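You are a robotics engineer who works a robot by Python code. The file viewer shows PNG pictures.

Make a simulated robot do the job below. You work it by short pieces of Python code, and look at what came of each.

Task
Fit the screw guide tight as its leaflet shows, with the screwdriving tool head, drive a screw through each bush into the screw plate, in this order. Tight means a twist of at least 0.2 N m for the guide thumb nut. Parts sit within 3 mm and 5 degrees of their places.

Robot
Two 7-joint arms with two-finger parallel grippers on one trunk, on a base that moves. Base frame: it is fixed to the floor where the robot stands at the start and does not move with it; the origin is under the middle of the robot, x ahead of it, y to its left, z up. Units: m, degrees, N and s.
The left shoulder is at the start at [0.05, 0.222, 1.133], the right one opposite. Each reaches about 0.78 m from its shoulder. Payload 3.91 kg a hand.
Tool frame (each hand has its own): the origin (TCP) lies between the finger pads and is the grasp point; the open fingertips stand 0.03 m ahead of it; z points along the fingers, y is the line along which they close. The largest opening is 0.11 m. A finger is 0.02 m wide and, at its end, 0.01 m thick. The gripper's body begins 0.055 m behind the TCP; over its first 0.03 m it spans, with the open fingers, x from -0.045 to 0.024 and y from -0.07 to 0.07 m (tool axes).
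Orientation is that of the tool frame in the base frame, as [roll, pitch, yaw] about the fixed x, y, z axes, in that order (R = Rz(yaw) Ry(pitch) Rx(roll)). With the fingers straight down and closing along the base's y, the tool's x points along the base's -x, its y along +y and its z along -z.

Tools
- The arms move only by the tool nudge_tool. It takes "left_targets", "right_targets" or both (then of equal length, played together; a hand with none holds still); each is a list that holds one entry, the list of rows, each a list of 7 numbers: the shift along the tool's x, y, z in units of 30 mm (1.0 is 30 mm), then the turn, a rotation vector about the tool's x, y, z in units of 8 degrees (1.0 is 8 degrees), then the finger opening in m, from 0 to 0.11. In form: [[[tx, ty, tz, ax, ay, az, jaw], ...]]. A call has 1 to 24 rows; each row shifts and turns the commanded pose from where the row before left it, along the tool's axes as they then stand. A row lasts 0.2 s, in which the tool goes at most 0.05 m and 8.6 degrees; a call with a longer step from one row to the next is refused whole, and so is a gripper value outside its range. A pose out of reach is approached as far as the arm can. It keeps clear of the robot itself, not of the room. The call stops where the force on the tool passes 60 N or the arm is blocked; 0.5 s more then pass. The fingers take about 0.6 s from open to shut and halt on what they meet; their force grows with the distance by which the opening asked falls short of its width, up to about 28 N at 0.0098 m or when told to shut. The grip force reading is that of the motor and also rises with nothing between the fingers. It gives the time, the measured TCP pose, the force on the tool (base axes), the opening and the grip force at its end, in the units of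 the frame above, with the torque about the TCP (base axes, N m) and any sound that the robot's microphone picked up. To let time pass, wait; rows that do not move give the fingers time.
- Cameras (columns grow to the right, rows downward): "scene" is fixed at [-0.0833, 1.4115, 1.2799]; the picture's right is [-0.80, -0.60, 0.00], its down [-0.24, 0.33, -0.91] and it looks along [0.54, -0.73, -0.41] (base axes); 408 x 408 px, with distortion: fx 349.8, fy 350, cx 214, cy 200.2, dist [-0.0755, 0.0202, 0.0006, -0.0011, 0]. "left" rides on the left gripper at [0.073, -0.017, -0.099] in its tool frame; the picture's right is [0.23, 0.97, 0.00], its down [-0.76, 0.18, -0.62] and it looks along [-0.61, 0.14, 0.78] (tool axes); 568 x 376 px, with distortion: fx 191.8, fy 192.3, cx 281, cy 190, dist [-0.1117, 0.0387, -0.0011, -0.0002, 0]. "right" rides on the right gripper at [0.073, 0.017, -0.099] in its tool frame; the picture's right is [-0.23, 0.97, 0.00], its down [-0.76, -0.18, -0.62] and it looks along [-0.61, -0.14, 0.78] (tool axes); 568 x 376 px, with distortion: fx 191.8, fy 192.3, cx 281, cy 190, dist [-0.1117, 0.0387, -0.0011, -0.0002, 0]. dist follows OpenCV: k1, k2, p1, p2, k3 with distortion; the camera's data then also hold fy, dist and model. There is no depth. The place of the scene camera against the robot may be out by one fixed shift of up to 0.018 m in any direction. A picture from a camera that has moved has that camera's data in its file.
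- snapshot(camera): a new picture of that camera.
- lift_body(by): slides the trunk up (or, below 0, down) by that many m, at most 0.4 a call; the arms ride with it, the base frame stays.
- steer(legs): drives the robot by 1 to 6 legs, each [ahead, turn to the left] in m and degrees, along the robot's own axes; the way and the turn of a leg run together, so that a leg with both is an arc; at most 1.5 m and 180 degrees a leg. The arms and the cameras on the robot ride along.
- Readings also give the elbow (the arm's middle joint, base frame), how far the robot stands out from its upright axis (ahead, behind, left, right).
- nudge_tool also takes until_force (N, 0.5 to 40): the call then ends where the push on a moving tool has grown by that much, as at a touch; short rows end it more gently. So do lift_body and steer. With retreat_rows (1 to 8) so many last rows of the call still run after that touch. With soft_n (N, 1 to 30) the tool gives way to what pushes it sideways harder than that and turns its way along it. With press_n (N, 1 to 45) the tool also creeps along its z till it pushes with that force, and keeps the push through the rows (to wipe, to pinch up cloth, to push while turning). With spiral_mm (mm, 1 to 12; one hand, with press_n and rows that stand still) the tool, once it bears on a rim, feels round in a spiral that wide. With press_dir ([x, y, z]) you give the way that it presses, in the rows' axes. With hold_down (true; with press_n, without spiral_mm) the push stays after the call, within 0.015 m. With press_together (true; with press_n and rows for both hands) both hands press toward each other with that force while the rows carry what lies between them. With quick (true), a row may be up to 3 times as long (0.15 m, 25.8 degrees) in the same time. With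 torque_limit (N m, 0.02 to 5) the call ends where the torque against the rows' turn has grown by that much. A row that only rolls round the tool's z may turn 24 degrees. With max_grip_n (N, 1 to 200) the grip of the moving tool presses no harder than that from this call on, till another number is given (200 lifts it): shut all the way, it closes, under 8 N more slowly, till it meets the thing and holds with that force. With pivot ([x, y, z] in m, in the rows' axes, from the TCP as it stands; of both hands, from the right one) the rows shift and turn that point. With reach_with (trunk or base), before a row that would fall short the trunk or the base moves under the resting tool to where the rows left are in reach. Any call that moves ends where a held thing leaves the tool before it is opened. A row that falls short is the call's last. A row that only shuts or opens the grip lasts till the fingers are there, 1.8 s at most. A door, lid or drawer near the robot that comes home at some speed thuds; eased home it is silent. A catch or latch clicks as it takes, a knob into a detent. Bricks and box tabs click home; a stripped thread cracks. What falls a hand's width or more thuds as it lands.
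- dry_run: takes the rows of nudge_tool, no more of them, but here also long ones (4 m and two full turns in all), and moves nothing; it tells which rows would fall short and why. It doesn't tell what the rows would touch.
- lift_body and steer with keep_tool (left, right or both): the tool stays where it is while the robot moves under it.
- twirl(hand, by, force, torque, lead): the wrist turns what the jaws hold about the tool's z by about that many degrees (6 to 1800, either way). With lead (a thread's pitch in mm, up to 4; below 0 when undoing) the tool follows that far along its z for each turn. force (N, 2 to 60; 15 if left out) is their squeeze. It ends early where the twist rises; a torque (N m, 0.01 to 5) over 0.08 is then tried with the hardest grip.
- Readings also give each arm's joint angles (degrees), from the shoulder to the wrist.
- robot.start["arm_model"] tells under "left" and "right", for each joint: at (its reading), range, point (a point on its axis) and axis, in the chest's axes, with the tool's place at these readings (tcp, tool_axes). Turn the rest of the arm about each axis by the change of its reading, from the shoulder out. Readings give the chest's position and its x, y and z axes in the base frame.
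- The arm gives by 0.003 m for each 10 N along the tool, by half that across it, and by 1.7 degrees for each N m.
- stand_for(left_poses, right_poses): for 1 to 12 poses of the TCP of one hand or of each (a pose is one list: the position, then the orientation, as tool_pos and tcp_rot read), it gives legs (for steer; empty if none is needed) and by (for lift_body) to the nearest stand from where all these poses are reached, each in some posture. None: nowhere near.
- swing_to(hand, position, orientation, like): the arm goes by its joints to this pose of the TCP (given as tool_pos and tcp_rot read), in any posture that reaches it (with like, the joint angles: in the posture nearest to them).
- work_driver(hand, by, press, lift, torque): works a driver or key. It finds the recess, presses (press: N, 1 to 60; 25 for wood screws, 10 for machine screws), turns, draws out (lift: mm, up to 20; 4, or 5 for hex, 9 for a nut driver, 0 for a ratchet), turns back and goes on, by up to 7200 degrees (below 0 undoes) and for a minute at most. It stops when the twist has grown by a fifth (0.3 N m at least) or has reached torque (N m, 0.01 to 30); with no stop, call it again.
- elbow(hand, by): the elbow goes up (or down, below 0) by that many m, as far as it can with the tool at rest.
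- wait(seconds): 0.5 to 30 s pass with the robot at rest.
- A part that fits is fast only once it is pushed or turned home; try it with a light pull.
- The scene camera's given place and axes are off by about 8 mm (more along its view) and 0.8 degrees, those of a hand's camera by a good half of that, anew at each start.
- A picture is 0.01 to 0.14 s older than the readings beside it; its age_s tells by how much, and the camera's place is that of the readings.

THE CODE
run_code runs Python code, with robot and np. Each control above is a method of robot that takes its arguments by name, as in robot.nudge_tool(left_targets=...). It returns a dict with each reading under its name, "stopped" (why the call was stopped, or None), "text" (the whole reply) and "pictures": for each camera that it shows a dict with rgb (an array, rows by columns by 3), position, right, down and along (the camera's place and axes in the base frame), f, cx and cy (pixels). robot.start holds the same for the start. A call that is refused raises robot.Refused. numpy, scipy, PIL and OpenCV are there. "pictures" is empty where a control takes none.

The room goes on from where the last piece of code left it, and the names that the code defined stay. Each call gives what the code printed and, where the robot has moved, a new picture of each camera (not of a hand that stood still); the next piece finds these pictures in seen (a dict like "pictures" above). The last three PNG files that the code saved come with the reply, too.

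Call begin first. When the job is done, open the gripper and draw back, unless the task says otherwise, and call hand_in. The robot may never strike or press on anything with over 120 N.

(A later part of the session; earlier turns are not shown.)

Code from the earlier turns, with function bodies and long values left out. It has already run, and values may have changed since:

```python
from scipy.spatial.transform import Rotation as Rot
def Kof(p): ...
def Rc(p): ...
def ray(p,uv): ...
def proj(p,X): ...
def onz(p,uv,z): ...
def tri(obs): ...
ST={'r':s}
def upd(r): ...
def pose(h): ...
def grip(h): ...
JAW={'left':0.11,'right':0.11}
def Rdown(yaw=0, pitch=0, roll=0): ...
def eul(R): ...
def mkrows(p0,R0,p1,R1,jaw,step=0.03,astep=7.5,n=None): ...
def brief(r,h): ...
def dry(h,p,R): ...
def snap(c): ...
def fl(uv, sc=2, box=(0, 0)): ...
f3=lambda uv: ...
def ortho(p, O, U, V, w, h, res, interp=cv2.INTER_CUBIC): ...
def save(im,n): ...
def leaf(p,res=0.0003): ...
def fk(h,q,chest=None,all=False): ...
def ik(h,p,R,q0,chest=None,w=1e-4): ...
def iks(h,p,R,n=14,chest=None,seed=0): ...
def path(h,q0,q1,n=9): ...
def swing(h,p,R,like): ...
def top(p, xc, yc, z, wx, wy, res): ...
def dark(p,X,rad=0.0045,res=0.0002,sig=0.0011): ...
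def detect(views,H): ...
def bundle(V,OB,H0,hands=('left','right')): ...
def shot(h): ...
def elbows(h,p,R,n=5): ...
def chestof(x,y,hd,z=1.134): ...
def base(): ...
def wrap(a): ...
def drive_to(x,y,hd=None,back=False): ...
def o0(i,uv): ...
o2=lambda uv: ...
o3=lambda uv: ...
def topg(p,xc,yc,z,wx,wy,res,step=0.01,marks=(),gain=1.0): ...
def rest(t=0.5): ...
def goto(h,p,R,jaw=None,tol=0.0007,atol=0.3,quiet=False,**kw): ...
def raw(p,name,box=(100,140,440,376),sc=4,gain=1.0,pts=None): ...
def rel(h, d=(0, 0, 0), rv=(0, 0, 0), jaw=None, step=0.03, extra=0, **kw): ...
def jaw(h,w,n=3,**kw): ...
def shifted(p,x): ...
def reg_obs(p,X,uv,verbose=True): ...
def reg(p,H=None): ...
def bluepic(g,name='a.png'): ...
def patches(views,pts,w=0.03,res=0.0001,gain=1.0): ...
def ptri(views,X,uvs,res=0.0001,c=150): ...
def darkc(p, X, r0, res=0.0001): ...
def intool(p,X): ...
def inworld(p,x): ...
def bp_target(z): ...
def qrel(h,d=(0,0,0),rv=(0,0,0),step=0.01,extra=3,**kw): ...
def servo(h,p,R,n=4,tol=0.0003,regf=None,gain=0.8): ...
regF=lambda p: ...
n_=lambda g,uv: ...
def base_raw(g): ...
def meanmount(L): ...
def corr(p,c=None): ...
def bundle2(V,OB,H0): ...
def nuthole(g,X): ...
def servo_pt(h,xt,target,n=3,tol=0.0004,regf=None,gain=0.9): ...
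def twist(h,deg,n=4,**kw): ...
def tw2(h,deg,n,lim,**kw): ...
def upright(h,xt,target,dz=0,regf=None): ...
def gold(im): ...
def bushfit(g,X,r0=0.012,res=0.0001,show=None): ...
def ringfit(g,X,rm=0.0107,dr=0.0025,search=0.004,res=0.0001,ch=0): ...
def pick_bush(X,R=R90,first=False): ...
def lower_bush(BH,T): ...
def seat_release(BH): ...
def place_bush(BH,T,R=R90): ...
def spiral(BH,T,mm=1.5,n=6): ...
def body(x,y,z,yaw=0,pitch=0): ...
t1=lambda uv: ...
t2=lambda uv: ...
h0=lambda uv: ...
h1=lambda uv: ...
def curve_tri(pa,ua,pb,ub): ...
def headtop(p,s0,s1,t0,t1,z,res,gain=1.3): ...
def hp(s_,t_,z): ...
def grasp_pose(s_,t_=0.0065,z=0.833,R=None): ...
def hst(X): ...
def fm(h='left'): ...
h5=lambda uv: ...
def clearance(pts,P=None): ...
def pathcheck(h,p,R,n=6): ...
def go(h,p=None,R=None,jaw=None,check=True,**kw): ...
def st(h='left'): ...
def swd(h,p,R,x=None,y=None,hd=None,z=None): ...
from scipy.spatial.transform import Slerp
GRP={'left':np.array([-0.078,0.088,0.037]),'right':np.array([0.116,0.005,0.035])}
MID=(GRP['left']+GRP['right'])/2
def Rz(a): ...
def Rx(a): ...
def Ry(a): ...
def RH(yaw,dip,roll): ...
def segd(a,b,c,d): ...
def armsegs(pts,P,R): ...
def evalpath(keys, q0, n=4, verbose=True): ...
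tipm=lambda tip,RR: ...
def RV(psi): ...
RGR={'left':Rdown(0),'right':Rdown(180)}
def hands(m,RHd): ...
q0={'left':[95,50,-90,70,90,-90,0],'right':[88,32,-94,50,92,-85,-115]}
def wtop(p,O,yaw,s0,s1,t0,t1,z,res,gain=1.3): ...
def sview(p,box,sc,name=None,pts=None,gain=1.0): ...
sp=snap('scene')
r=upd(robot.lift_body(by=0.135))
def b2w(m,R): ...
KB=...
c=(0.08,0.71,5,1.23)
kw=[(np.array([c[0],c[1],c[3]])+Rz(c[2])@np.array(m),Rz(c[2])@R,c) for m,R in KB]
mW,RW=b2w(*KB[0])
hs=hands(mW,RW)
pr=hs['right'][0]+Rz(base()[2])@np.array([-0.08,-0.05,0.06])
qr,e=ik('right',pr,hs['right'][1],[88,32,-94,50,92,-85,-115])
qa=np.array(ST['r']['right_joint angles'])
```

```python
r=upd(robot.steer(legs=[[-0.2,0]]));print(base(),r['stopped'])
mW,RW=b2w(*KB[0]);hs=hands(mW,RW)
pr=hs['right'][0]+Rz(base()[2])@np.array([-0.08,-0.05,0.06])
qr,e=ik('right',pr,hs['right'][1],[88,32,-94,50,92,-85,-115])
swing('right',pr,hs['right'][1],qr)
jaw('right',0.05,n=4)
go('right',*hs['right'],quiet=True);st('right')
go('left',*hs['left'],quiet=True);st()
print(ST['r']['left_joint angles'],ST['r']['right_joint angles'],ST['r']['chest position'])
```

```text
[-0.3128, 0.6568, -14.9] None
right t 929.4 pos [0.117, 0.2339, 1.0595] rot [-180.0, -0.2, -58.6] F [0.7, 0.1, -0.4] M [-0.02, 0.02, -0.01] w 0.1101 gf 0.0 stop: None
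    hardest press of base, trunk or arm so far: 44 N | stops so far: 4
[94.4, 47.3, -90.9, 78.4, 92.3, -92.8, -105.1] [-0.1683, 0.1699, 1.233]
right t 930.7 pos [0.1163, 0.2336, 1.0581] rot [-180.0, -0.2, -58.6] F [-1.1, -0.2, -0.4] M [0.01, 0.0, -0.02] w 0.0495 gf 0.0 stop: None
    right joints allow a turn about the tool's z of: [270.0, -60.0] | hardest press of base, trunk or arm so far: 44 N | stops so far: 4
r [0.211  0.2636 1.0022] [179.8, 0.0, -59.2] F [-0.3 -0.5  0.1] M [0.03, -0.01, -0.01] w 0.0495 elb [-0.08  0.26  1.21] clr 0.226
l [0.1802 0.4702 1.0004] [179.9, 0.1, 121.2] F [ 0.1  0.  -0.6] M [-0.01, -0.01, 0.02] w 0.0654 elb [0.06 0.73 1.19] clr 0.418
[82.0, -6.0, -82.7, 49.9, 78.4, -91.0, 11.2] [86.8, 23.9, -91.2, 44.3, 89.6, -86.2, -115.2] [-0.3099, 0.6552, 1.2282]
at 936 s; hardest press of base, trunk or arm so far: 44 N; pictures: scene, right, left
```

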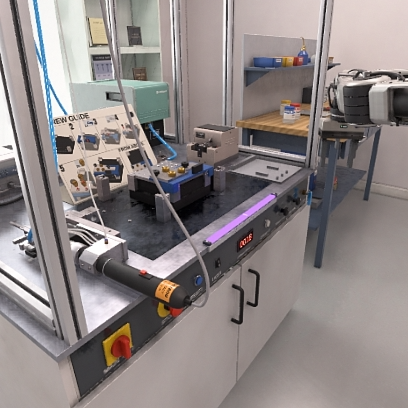

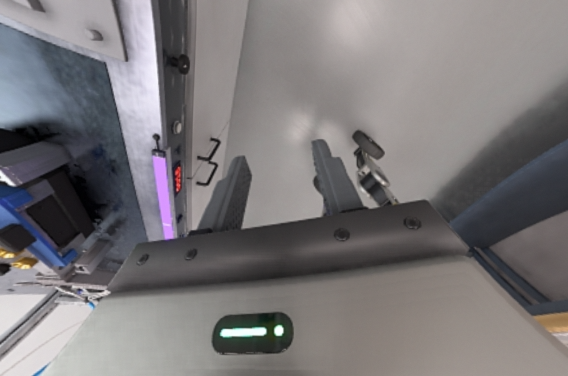

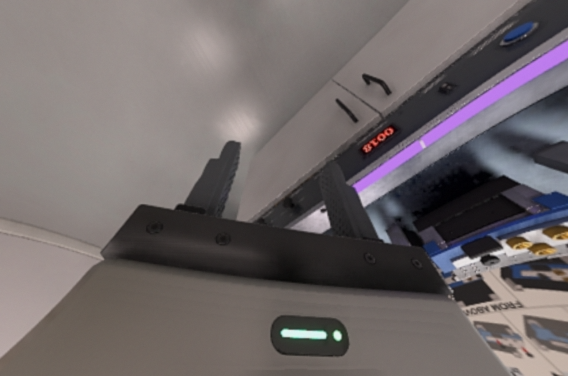

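```python
HS=('left','right')
def headest():
    Rs=[pose(h)[1]@RGR[h].T for h in HS];R=Rot.from_matrix(Rs).mean().as_matrix()
    m=np.mean([pose(h)[0]-R@(GRP[h]-MID) for h in HS],axis=0);return m,R
def relerr():
    m,R=headest();d=R.T@(pose('right')[0]-pose('left')[0])-(GRP['right']-GRP['left'])
    a=np.degrees(Rot.from_matrix(R.T@pose('right')[1]@RGR['right'].T@(R.T@pose('left')[1]@RGR['left'].T).T).as_rotvec())
    return (d*1e3).round(1),a.round(1)
def prof(n):
    if n<4: return np.linspace(0,1,n+1)
    w=np.minimum(np.minimum(np.arange(n)+0.7,n-np.arange(n)-0.3),3.0);return np.r_[0,np.cumsum(w)/w.sum()]
def dualrows(dm,rv,piv,n=18,extra=3,cor=None):
    # rigid motion of both hands: pivot point piv shifts by dm, turn rv (rad, base axes); cor: {h:(dp,drv)} extra per hand
    out={};A=prof(n)
    for h in HS:
        p0,R0=pose(h);dp,dr=(cor or {}).get(h,(np.zeros(3),np.zeros(3)))
        P=[];RR=[]
        for a in A:
            Q=Rot.from_rotvec(np.array(rv)*a).as_matrix();b=min(1,a*2)
            P.append(piv+np.array(dm)*a+Q@(p0-piv+np.array(dp)*b));RR.append(Q@Rot.from_rotvec(np.array(dr)*b).as_matrix()@R0)
        rows=[[float(x) for x in np.r_[RR[i].T@(P[i+1]-P[i])/0.03,np.degrees(Rot.from_matrix(RR[i].T@RR[i+1]).as_rotvec())/8,JAW[h]]] for i in range(n)]
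        out[h+'_targets']=[rows+[[0,0,0,0,0,0,JAW[h]]]*extra]
    return out
def notes(r):
    return [l for l in r['text'].split('\n') if not any(l.startswith(k) for k in ('t:','left_','right_','trunk travel','robot x','stands out','chest ','hardest','stops so','left joints allow','right joints allow'))]
def dualto(m1,R1,n=18,extra=3,cor=None,est=None,**kw):
    m,R=headest() if est is None else est
    rv=Rot.from_matrix(R1@R.T).as_rotvec()
    t0=ST['r']['t'];r=upd(robot.nudge_tool(**dualrows(np.array(m1)-m,rv,m,n,extra,cor),**kw));r['dt']=r['t']-t0
    return r
def pathpts(K,amax=12,dmax=0.05):
    out=[]
    for (m0,A),(m1,B) in zip(K[:-1],K[1:]):
        ang=np.degrees(Rot.from_matrix(B@A.T).magnitude());n=int(np.ceil(max(ang/amax,np.linalg.norm(np.array(m1)-m0)/dmax)))
        sl=Slerp([0,1],Rot.from_matrix([A,B]))
        out+=[(np.array(m0)*(1-a)+np.array(m1)*a,sl(a).as_matrix()) for a in np.linspace(0,1,n+1)[1:]]
    return out
PB=pathpts(KB);print(len(PB),relerr())
KW=[b2w(*k) for k in PB]
for i,(m,R) in enumerate(KW):
    r=dualto(m,R)
    print(i,'dt %.1f'%r['dt'],*relerr(),np.round(r['left_joint angles']).astype(int),np.round(r['right_joint angles']).astype(int),'cz',r['chest position'][2],r['stopped'],notes(r))
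    if r['stopped']: break
```

```text
16 (array([-1.3,  3.6,  3.5]), array([-0.2,  0. , -0.4]))
0 dt 4.3 [0.7 0.  0.8] [-0.3  0.1 -0.3] [ 86   1 -86  64  77 -95  12] [ 85  36 -88  68  90 -80 -98] cz 1.2292 None []
1 dt 4.3 [0.3 0.6 2.8] [-0.   0.4 -0. ] [  90    6  -88   77   74 -100   12] [ 83  44 -85  86  87 -72 -81] cz 1.2292 None []
2 dt 4.3 [1.6 0.6 3.4] [ 0.   0.  -0.2] [  97   11  -94   88   74 -102   11] [ 81  49 -84 101  80 -64 -63] cz 1.2292 None []
3 dt 4.3 [ 0.3 -0.6  2.1] [ 0.1  0.3 -0.6] [ 105   10 -100   90   74 -100    7] [ 78  52 -83 109  72 -56 -50] cz 1.2277 None []
4 dt 4.3 [-0.7  0.6  1.3] [ 0.2  0.1 -0.3] [ 109   10 -102   94   69 -102    2] [ 74  53 -82 115  57 -50 -33] cz 1.2297 None []
5 dt 4.3 [ 0.  -0.5  3.1] [ 0.1  0.1 -0. ] [ 113    9 -104   97   64 -102   -3] [ 67  53 -78 120  40 -48 -16] cz 1.2297 None []
6 dt 4.6 [0.7 1.8 3.5] [ 0.1 -0.2 -0.3] [ 117    9 -106  101   58 -102   -7] [ 59  49 -74 123  20 -52   1] cz 1.2297 None []
7 dt 4.2 [0.4 0.8 3.9] [ 0.2 -0.2 -0.4] [ 122    8 -109  101   56  -99  -15] [ 53  44 -70 124   7 -56  13] cz 1.2296 None []
8 dt 4.3 [1.9 1.1 3.4] [ 0.   0.1 -0.8] [ 125    7 -110  100   51  -96  -24] [ 48  38 -66 122  -5 -60  22] cz 1.2296 None []
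9 dt 4.3 [ 0.7 -1.6  2. ] [ 0.3  0.2 -0.6] [ 128    7 -113  101   47  -90  -32] [ 45  29 -65 118 -16 -65  30] cz 1.2299 None []
10 dt 4.3 [-0.7 -0.9  3.1] [ 0.3  0.2 -0.8] [ 131    6 -114  102   42  -86  -38] [ 43  21 -63 114 -27 -68  37] cz 1.2299 None []
11 dt 4.3 [-0.4 -0.8  2.1] [ 0.2 -0.1  0.1] [ 134    5 -116   99   43  -81  -49] [ 43  13 -61 109 -31 -71  44] cz 1.2286 None []
12 dt 4.3 [ 1.6 -0.5  4.1] [ 0.2 -0.  -0.7] [ 136    3 -117   97   42  -77  -58] [ 44   6 -59 104 -35 -72  52] cz 1.2287 None []
13 dt 4.3 [-0.5 -1.4 -0.4] [ 0.2  0.  -0.7] [ 139    2 -119   95   43  -71  -68] [ 45  -3 -56  97 -39 -74  58] cz 1.2284 None []
14 dt 4.3 [ 0.8 -0.1 -1.7] [-0.   0.1 -0.7] [ 135    1 -121   97   40  -74  -63] [ 42  -1 -58  95 -42 -71  63] cz 1.2305 None []
15 dt 4.3 [ 1.1 -2.2 -0.3] [ 0.   0.2 -0.8] [ 132   -1 -123   99   35  -77  -58] [ 40   0 -61  92 -46 -69  69] cz 1.23 None []
at 1005 s; hardest press of base, trunk or arm so far: 44 N; pictures: scene, right, left
```

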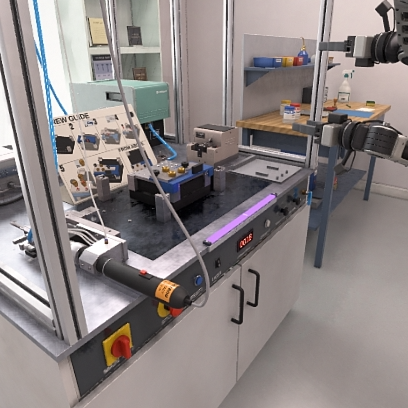

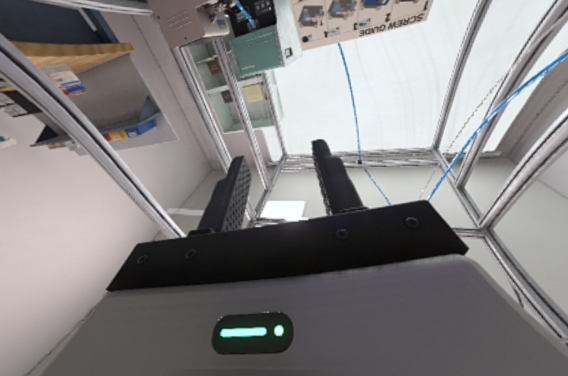

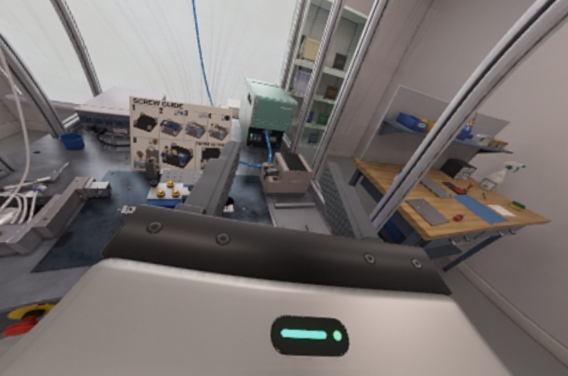

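```python
pR,RR_=pose('right');U0=shot('right')
R1=Rz(25)@Rot.from_rotvec(Rz(base()[2])@np.array([0,-np.radians(28),0])).as_matrix()@RR_
p1=pR+np.array([0.0,-0.06,0.0])
elbows('right',p1,R1,4)
go('right',p1,R1,quiet=True);st('right');U1=shot('right')
go('right',p1+[0,-0.2,0.0],Rz(10)@R1,quiet=True);st('right');U2=shot('right')
go('right',pR,RR_,quiet=True);st('right')
raw(U1,'a.png',box=(0,0,568,376),sc=2.5);raw(U2,'b.png',box=(0,0,568,376),sc=2.5)
```

```text
[ 39.   9. -62.  94. -53. -56.  82.] 0.0 elb [-0.141  0.347  1.005] wr [0.049 0.558 1.058]
[ 40.  17. -65.  92. -68. -46. 102.] 0.0 elb [-0.151  0.311  1.013] wr [0.055 0.511 1.028]
[ 45.  23. -72.  86. -88. -46. 131.] 0.0 elb [-0.147  0.28   1.036] wr [0.07  0.466 0.999]
r [0.2362 0.4967 1.0878] [0.0, 61.7, 10.7] F [-0.2  1.3 -0.4] M [0.01, -0.02, -0.02] w 0.0495 elb [-0.16  0.29  1.02] clr 0.422
r [0.234  0.3324 1.0908] [1.0, 61.9, 19.4] F [0.7 1.  0.1] M [0.0, 0.0, 0.0] w 0.0495 elb [-0.15  0.19  1.15] clr 0.272
r [0.2348 0.5565 1.0876] [18.8, 89.8, 3.7] F [-0.1 -0.3  0.4] M [-0.01, -0.02, 0.03] w 0.0495 elb [-0.06  0.34  1.12] clr 0.479
at 1010 s; hardest press of base, trunk or arm so far: 44 N; pictures: scene, right, a.png, b.png
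```

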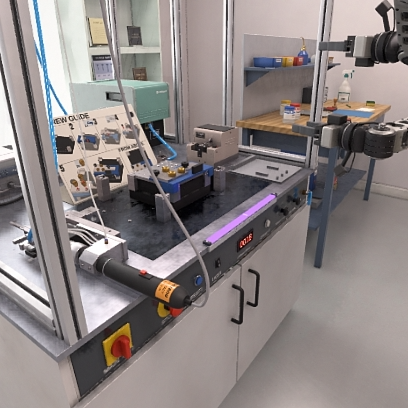

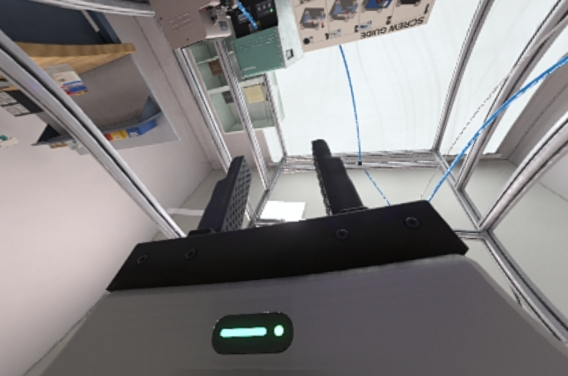

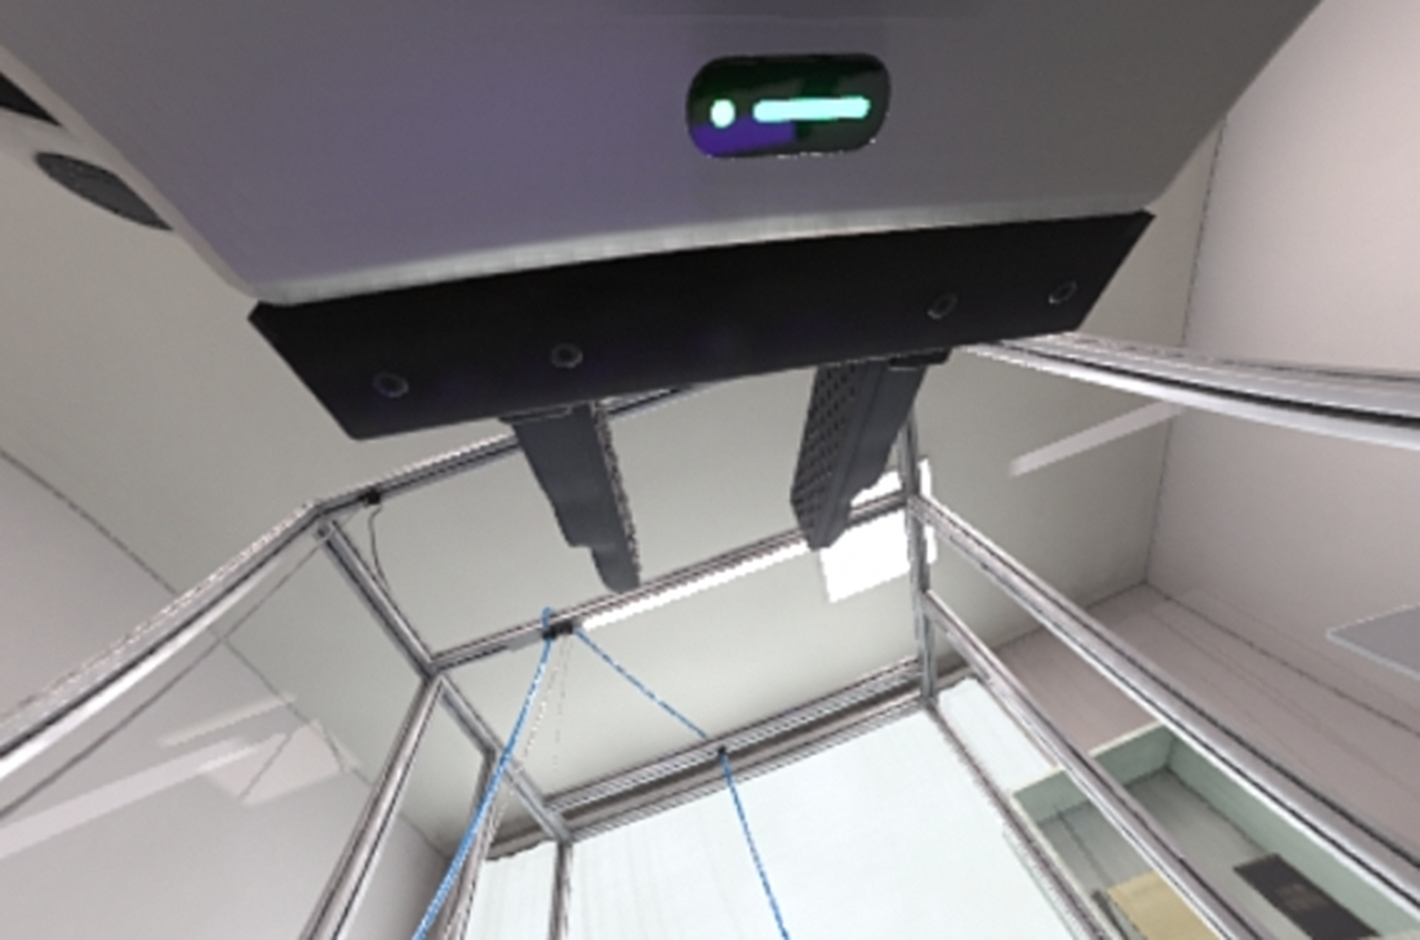

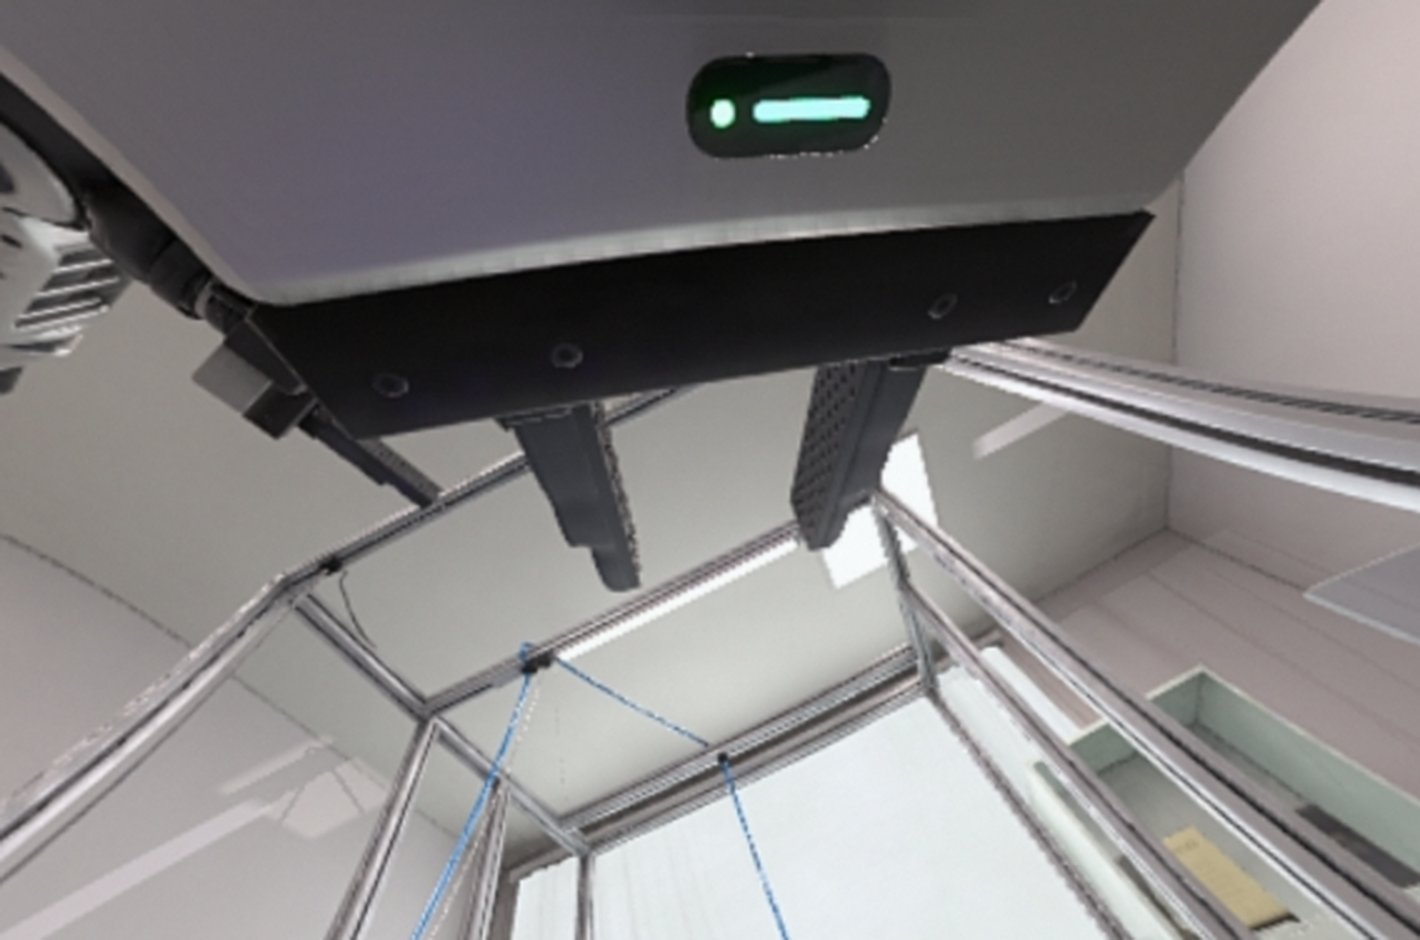

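```python
def rawuv(u,v,sc=2.5,box=(0,0,568,376)): return np.array([567-((u+0.5)/sc-0.5+box[0]),375-((v+0.5)/sc-0.5+box[1])])
for nm,a,b in [('grey',(373,497),(333,565)),('blue',(549,632),(530,668)),('corner',(322,515),(285,588))]:
    try: print(nm,tri([(U1,rawuv(*a)),(U2,rawuv(*b))]))
    except Exception as e: print(e)
print(ST['r']['right_joint angles'])
back=KW[::-1][1:]+[b2w(*KB[0])]
for i,(m,R) in enumerate(back):
    r=dualto(m,R,n=8,extra=2)
    print(i,'dt %.1f'%r['dt'],*relerr(),np.round(r['left_joint angles']).astype(int),np.round(r['right_joint angles']).astype(int),'cz',r['chest position'][2],r['stopped'],notes(r))
    if r['stopped']: break
```

```text
grey (array([0.3977, 1.0464, 1.8235]), [array([0., 0.]), array([-0., -0.])])
blue (array([0.8276, 0.9051, 1.8473]), [array([-0.1, -0.4]), array([0.2, 0.3])])
corner (array([0.3872, 1.1259, 1.7966]), [array([0.2, 0.3]), array([-0.2, -0.3])])
[67.9, 7.0, -92.5, 91.6, -22.5, -86.3, 94.4]
0 dt 2.0 [ 1.4 -1.1 -0.1] [ 0.6  0.  -0.5] [ 135    0 -121   97   40  -74  -62] [ 71   8 -90  95 -19 -88  91] cz 1.2303 None []
1 dt 2.1 [1.7 0.2 2.2] [ 0.1  0.2 -0.7] [ 138    2 -118   95   43  -72  -68] [ 74   8 -86  98 -16 -89  87] cz 1.2303 None []
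2 dt 2.1 [ 1.7  1.4 -1. ] [ 0.6  0.3 -0.7] [ 136    4 -116   97   43  -77  -59] [ 75  14 -91 104 -15 -87  81] cz 1.2291 None []
3 dt 2.2 [-1.3  0.8 -4. ] [ 0.3  0.1 -0.5] [ 134    5 -115  100   43  -82  -48] [ 77  20 -96 109 -14 -84  76] cz 1.2287 None []
4 dt 2.8 [ 3.5  0.2 -1.8] [ 0.3  0.1 -0.4] [ 132    6 -114  102   43  -86  -39] [  78   26 -101  113  -14  -80   70] cz 1.2298 None []
5 dt 2.1 [ 4.7 -0.8 -2.8] [ 0.3  0.3 -0.5] [ 128    7 -112  102   47  -92  -32] [  81   32 -104  118  -11  -72   64] cz 1.2298 None []
6 dt 2.3 [ 3.5  2.7 -1.8] [ 0.3  0.3 -0.3] [ 126    7 -110  101   52  -96  -24] [  86   39 -109  121   -6  -63   58] cz 1.2297 None []
7 dt 2.1 [ 1.2 -0.8 -3.8] [ 0.5 -0.  -0.9] [ 122    8 -108  101   56 -100  -15] [  92   43 -114  123    0  -53   48] cz 1.2297 None []
8 dt 2.1 [ 0.5 -0.6 -1.2] [ 0.5 -0.2 -0.6] [ 117    9 -106  101   59 -102   -7] [  98   46 -119  123    9  -45   37] cz 1.2297 None []
9 dt 2.1 [ 0.8 -0.5 -5.2] [ 0.4  0.1 -0.2] [ 114    9 -104   98   64 -102   -3] [ 107   46 -126  120   26  -33   22] cz 1.2298 None []
10 dt 2.1 [ 0.8  1.8 -1.6] [ 0.5  0.2 -0.3] [ 109   10 -101   94   69 -102    2] [ 115   44 -133  115   53  -25   -6] cz 1.2294 None []
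11 dt 2.1 [ 0.2  0.5 -4.2] [ 0.7  0.2 -0.6] [ 105   10  -98   90   74 -101    6] [ 112   46 -127  108   82  -32  -42] cz 1.2282 None []
12 dt 2.1 [ 0.4  1.4 -5.3] [ 0.5  0.2 -0.3] [101  11 -97  88  79 -99  11] [ 108   44 -121  100   96  -44  -63] cz 1.2285 None []
13 dt 2.1 [-1.3 -1.2 -6. ] [ 0.4 -0.  -0.5] [ 95   6 -94  77  81 -96  13] [ 105   40 -118   86  106  -55  -83] cz 1.2285 None []
14 dt 2.1 [-0.9 -1.6 -3.9] [ 0.3  0.3 -0.3] [ 90   1 -92  65  83 -92  13] [ 102   33 -118   69  111  -65 -100] cz 1.2292 None []
15 dt 2.2 [ 0.4  1.8 -3.6] [ 0.5  0.4 -0.4] [ 85  -6 -88  49  86 -88  11] [  95   21 -117   42  112  -78 -118] cz 1.2292 None []
at 1045 s; hardest press of base, trunk or arm so far: 44 N; pictures: scene, right, left
```

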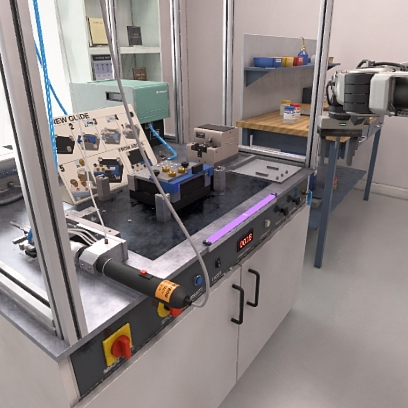

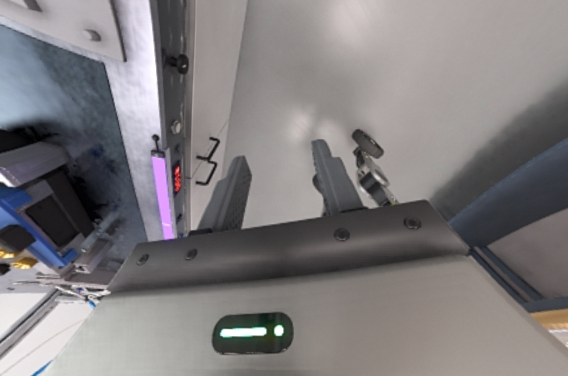

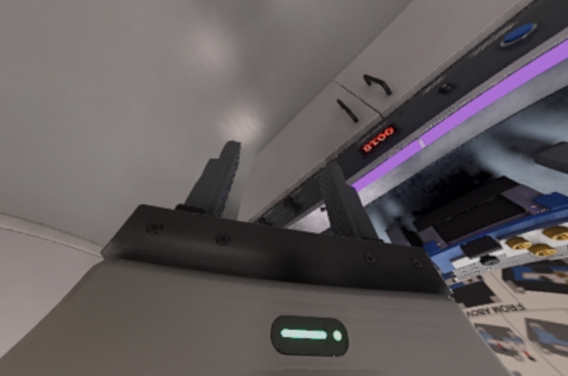

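```python
p,R=pose('right');b=base()
qr,e=ik('right',p,R,[88,25,-94,45,92,-85,-116])
swing('right',p+[0,0,0.03],R,qr)
pl,Rl=pose('left')
go('left',pl+Rz(b[2])@np.array([-0.075,0,0.0]),Rl,quiet=True);st()
drive_to(0.078,0.71);st();st('right')
r=upd(robot.steer(legs=[[0,float(25-base()[2])]]));print(base(),r['stopped'],notes(r));st();st('right')
```

```text
right t 1046.5 pos [0.2129, 0.2621, 1.0304] rot [179.9, 0.4, -59.2] F [-0.3, -0.8, -0.3] M [0.0, 0.01, 0.01] w 0.0495 gf 0.0 stop: None
    hardest press of base, trunk or arm so far: 44 N | stops so far: 4
[92.5, 23.5, -95.0, 42.9, 94.9, -89.1, -116.4] [-0.073, 0.2564, 1.2251]
l [0.112  0.488  1.0058] [-179.6, 0.1, 121.4] F [-0.9 -0.2  0.7] M [-0.02, 0.01, 0.0] w 0.0654 elb [0.08 0.78 1.21] clr 0.434
[0.073, 0.7018, 7.8] None
l [0.5275 0.7112 1.0067] [-179.4, -0.1, 143.6] F [ 0.1  0.3 -0.3] M [0.01, -0.01, -0.02] w 0.0654 elb [0.39 0.96 1.21] clr 0.143
r [0.7083 0.5402 1.0294] [180.0, 0.4, -36.9] F [ 0.1  0.1 -0.5] M [-0.02, 0.03, 0.01] w 0.0495 elb [0.44 0.43 1.23] clr 0.336
[0.0704, 0.7036, 24.9] None []
l [0.5033 0.8471 1.0068] [-179.3, 0.1, 161.1] F [0.1 0.8 0.5] M [0.04, -0.03, 0.02] w 0.0654 elb [0.29 1.05 1.21] clr 0.087
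r [0.7281 0.7387 1.0298] [179.9, 0.3, -19.5] F [-0.7 -0.6 -0.5] M [0.02, -0.02, -0.04] w 0.0495 elb [0.51 0.55 1.22] clr 0.372
at 1053 s; hardest press of base, trunk or arm so far: 44 N; pictures: scene, right, left
```

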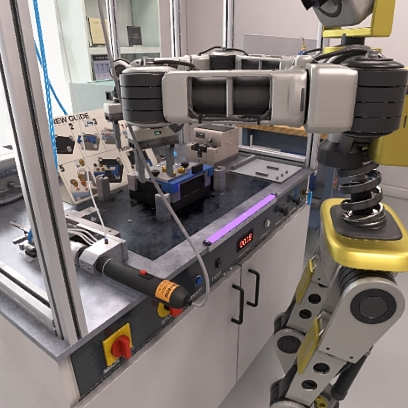

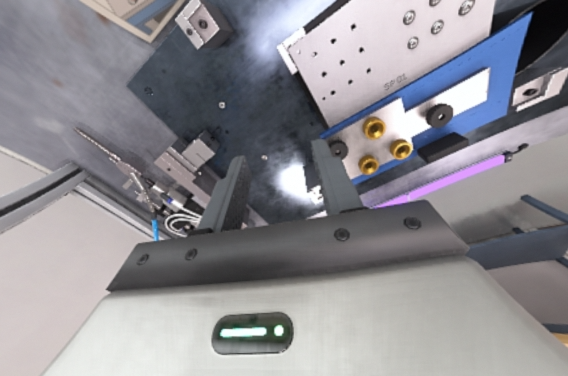

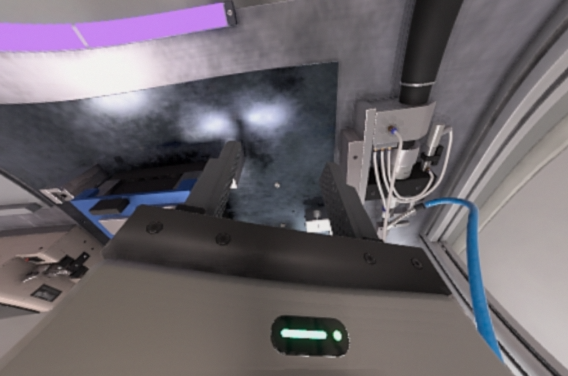

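```python
NV=[shot('right')]
r=upd(robot.steer(legs=[[0,float(45-base()[2])]]));print(base(),r['stopped'],notes(r));st();st('right')
NV.append(shot('right'))
raw(NV[1],'a.png',box=(100,120,520,376),sc=3.5)
```

```text
[0.07, 0.7032, 44.9] None []
l [0.4292 0.9875 1.0062] [-179.5, 0.3, -178.7] F [-1.7  1.1 -0.4] M [-0.05, 0.01, 0.02] w 0.0654 elb [0.17 1.1  1.21] clr 0.090
r [0.6756 0.9611 1.0296] [-179.9, 0.4, 0.7] F [-0.1  1.3 -0.7] M [0.03, 0.0, 0.0] w 0.0495 elb [0.54 0.71 1.23] clr 0.184
at 1056 s; hardest press of base, trunk or arm so far: 44 N; pictures: scene, right, left, a.png
```

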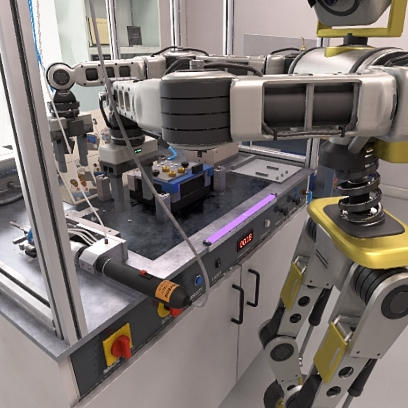

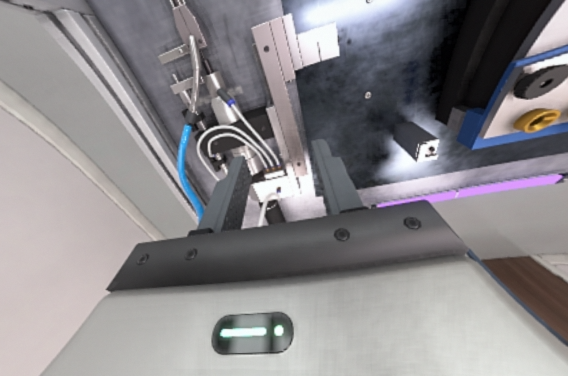

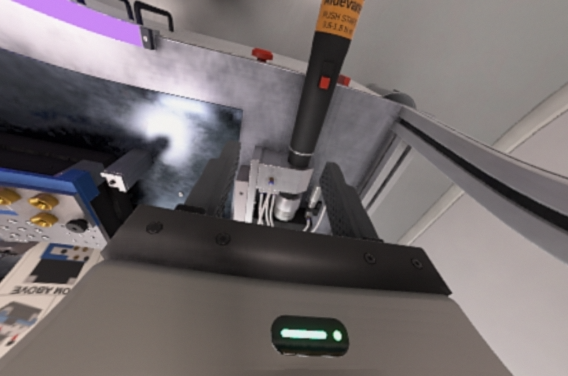

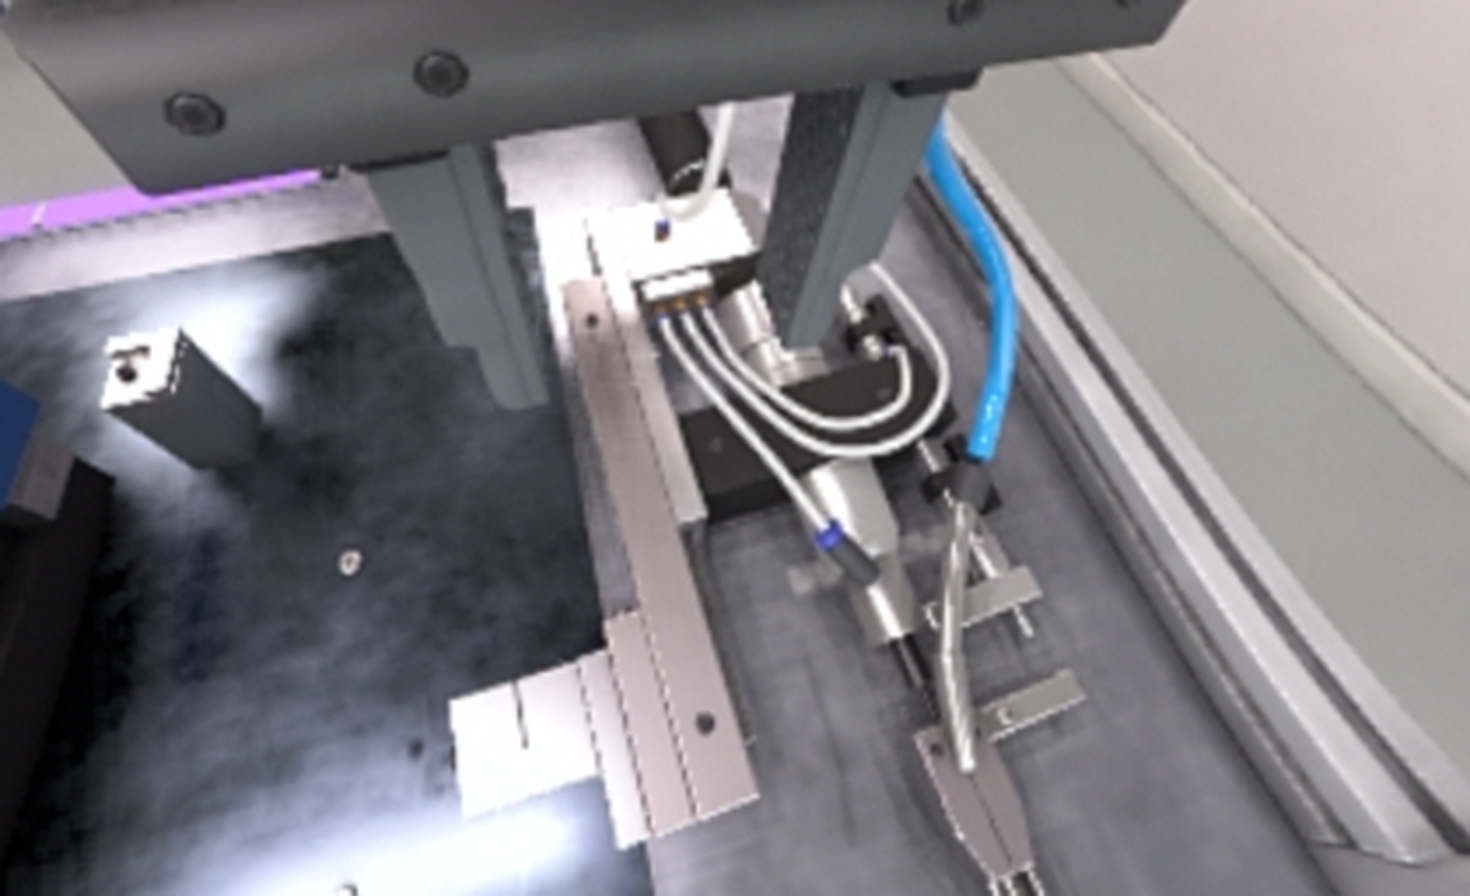

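```python
r=upd(robot.lift_body(by=-0.09));print(r['chest position'],notes(r));st();st('right')
def Rfar(yaw,lean): return Rdown(yaw+180,-lean)
views=[((0.755,0.965,0.925),Rfar(20,35)),((0.80,0.975,0.90),Rfar(30,48)),((0.83,0.93,0.90),Rfar(55,50))]
for p,R in views:
    print(round(swd('right',p,R),3),end=' ');q,e=ik('right',np.array(p),R,ST['r']['right_joint angles']);print(q.round(),round(e,4))
for p,R in views:
    go('right',p,R,step=0.02,quiet=True,until_force=8);st('right');NV.append(shot('right'))
    if ST['r']['stopped']: break
save(np.vstack([NV[-3]['rgb'][:260],NV[-2]['rgb'][:260],NV[-1]['rgb'][:260]]).repeat(2,0).repeat(2,1),'a.png')
```

```text
[0.0716, 0.7051, 1.1271] []
l [0.4284 0.9871 0.9173] [-179.5, 0.3, -178.7] F [-0.2  0.2 -0.2] M [-0.01, 0.01, 0.02] w 0.0654 elb [0.16 1.11 1.12] clr 0.090
r [0.6753 0.961  0.9402] [-179.9, 0.4, 0.8] F [-0.1 -0.8  0.2] M [0.05, 0.0, 0.0] w 0.0495 elb [0.53 0.71 1.13] clr 0.182
0.524 [  92.   33. -104.   63.   66.  -61. -115.] 0.0
0.536 [  86.   35. -105.   57.   53.  -41. -118.] 0.0
0.546 [  87.   46. -108.   57.   90.  -21. -170.] 0.0121
r [0.7539 0.9664 0.9241] [-180.0, -34.7, 19.6] F [-0.4  0.7 -0.2] M [0.01, -0.01, 0.02] w 0.0495 elb [0.55 0.66 1.13] clr 0.145
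r [0.8004 0.9734 0.9016] [179.9, -48.1, 30.5] F [-0.1  0.1  0.3] M [-0.01, 0.01, 0.0] w 0.0495 elb [0.55 0.66 1.11] clr 0.128
r [0.827  0.9348 0.9004] [179.5, -49.9, 51.7] F [-0.1 -0.2  0. ] M [0.01, 0.02, 0.0] w 0.0495 elb [0.56 0.61 1.1 ] clr 0.164
at 1068 s; hardest press of base, trunk or arm so far: 44 N; pictures: scene, right, left, a.png
```

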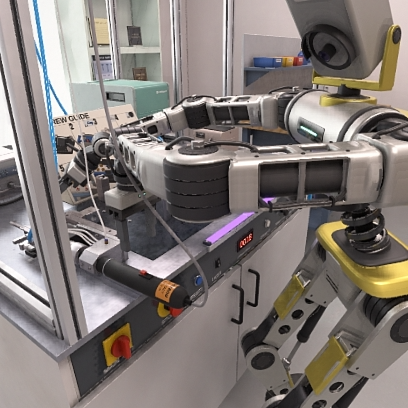

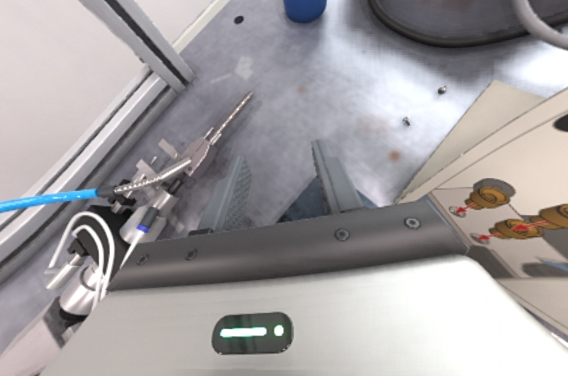

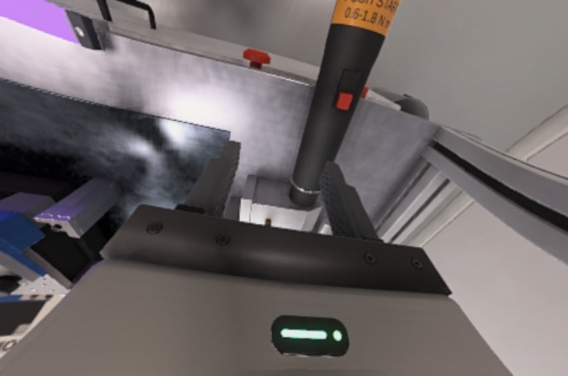

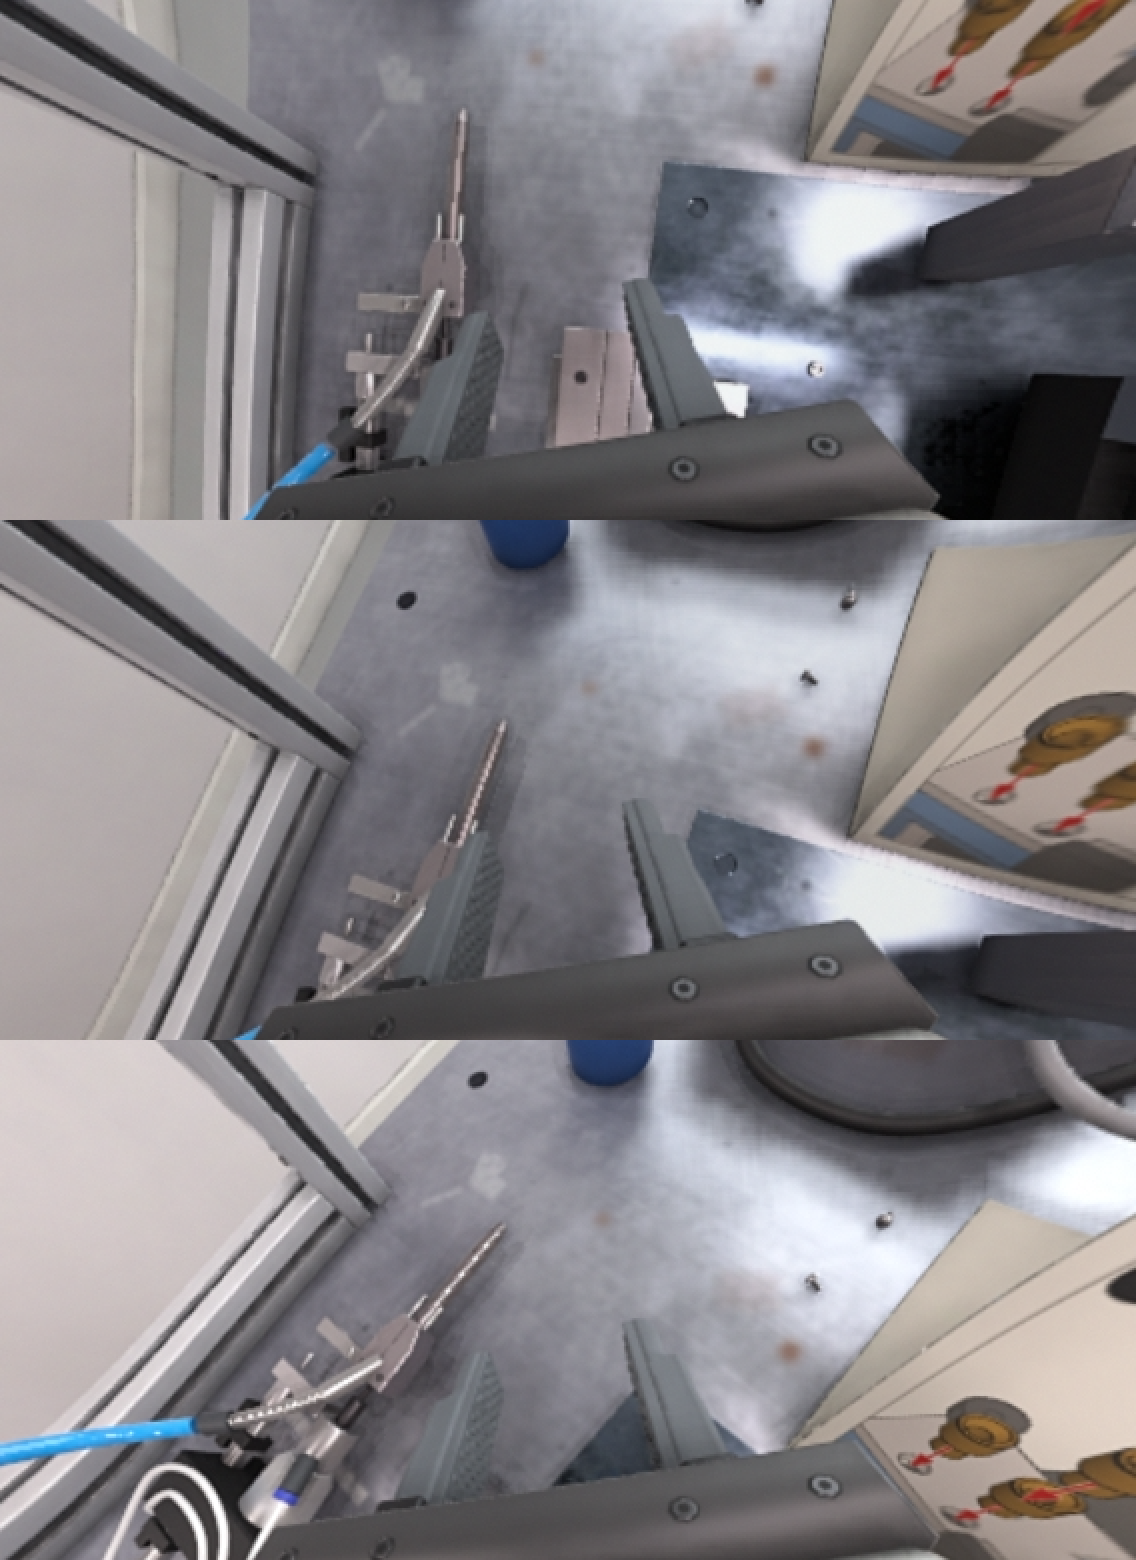

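```python
guess=np.array([0.883,1.049,0.827])
tiles=[];BX=[]
for p in [NV[0],NV[2],NV[3],NV[4]]:
    uv=proj(p,guess).ravel();x0,y0=int(uv[0])-22,int(uv[1])-22;BX.append((x0,y0))
    tiles.append(sview(p,(x0,y0,x0+44,y0+44),10,pts=[guess]))
save(np.hstack(tiles),'a.png');print(BX)
O=(0.489,1.042)
a=[wtop(p,O,1,0.15,0.42,-0.18,0.08,0.845,0.0004) for p in (NV[1],NV[2],NV[0])]
save(np.hstack(a),'b.png')
```

```text
[(57, 107), (215, 38), (235, 85), (231, 78)]
at 1068 s; hardest press of base, trunk or arm so far: 44 N; pictures: a.png, b.png
```

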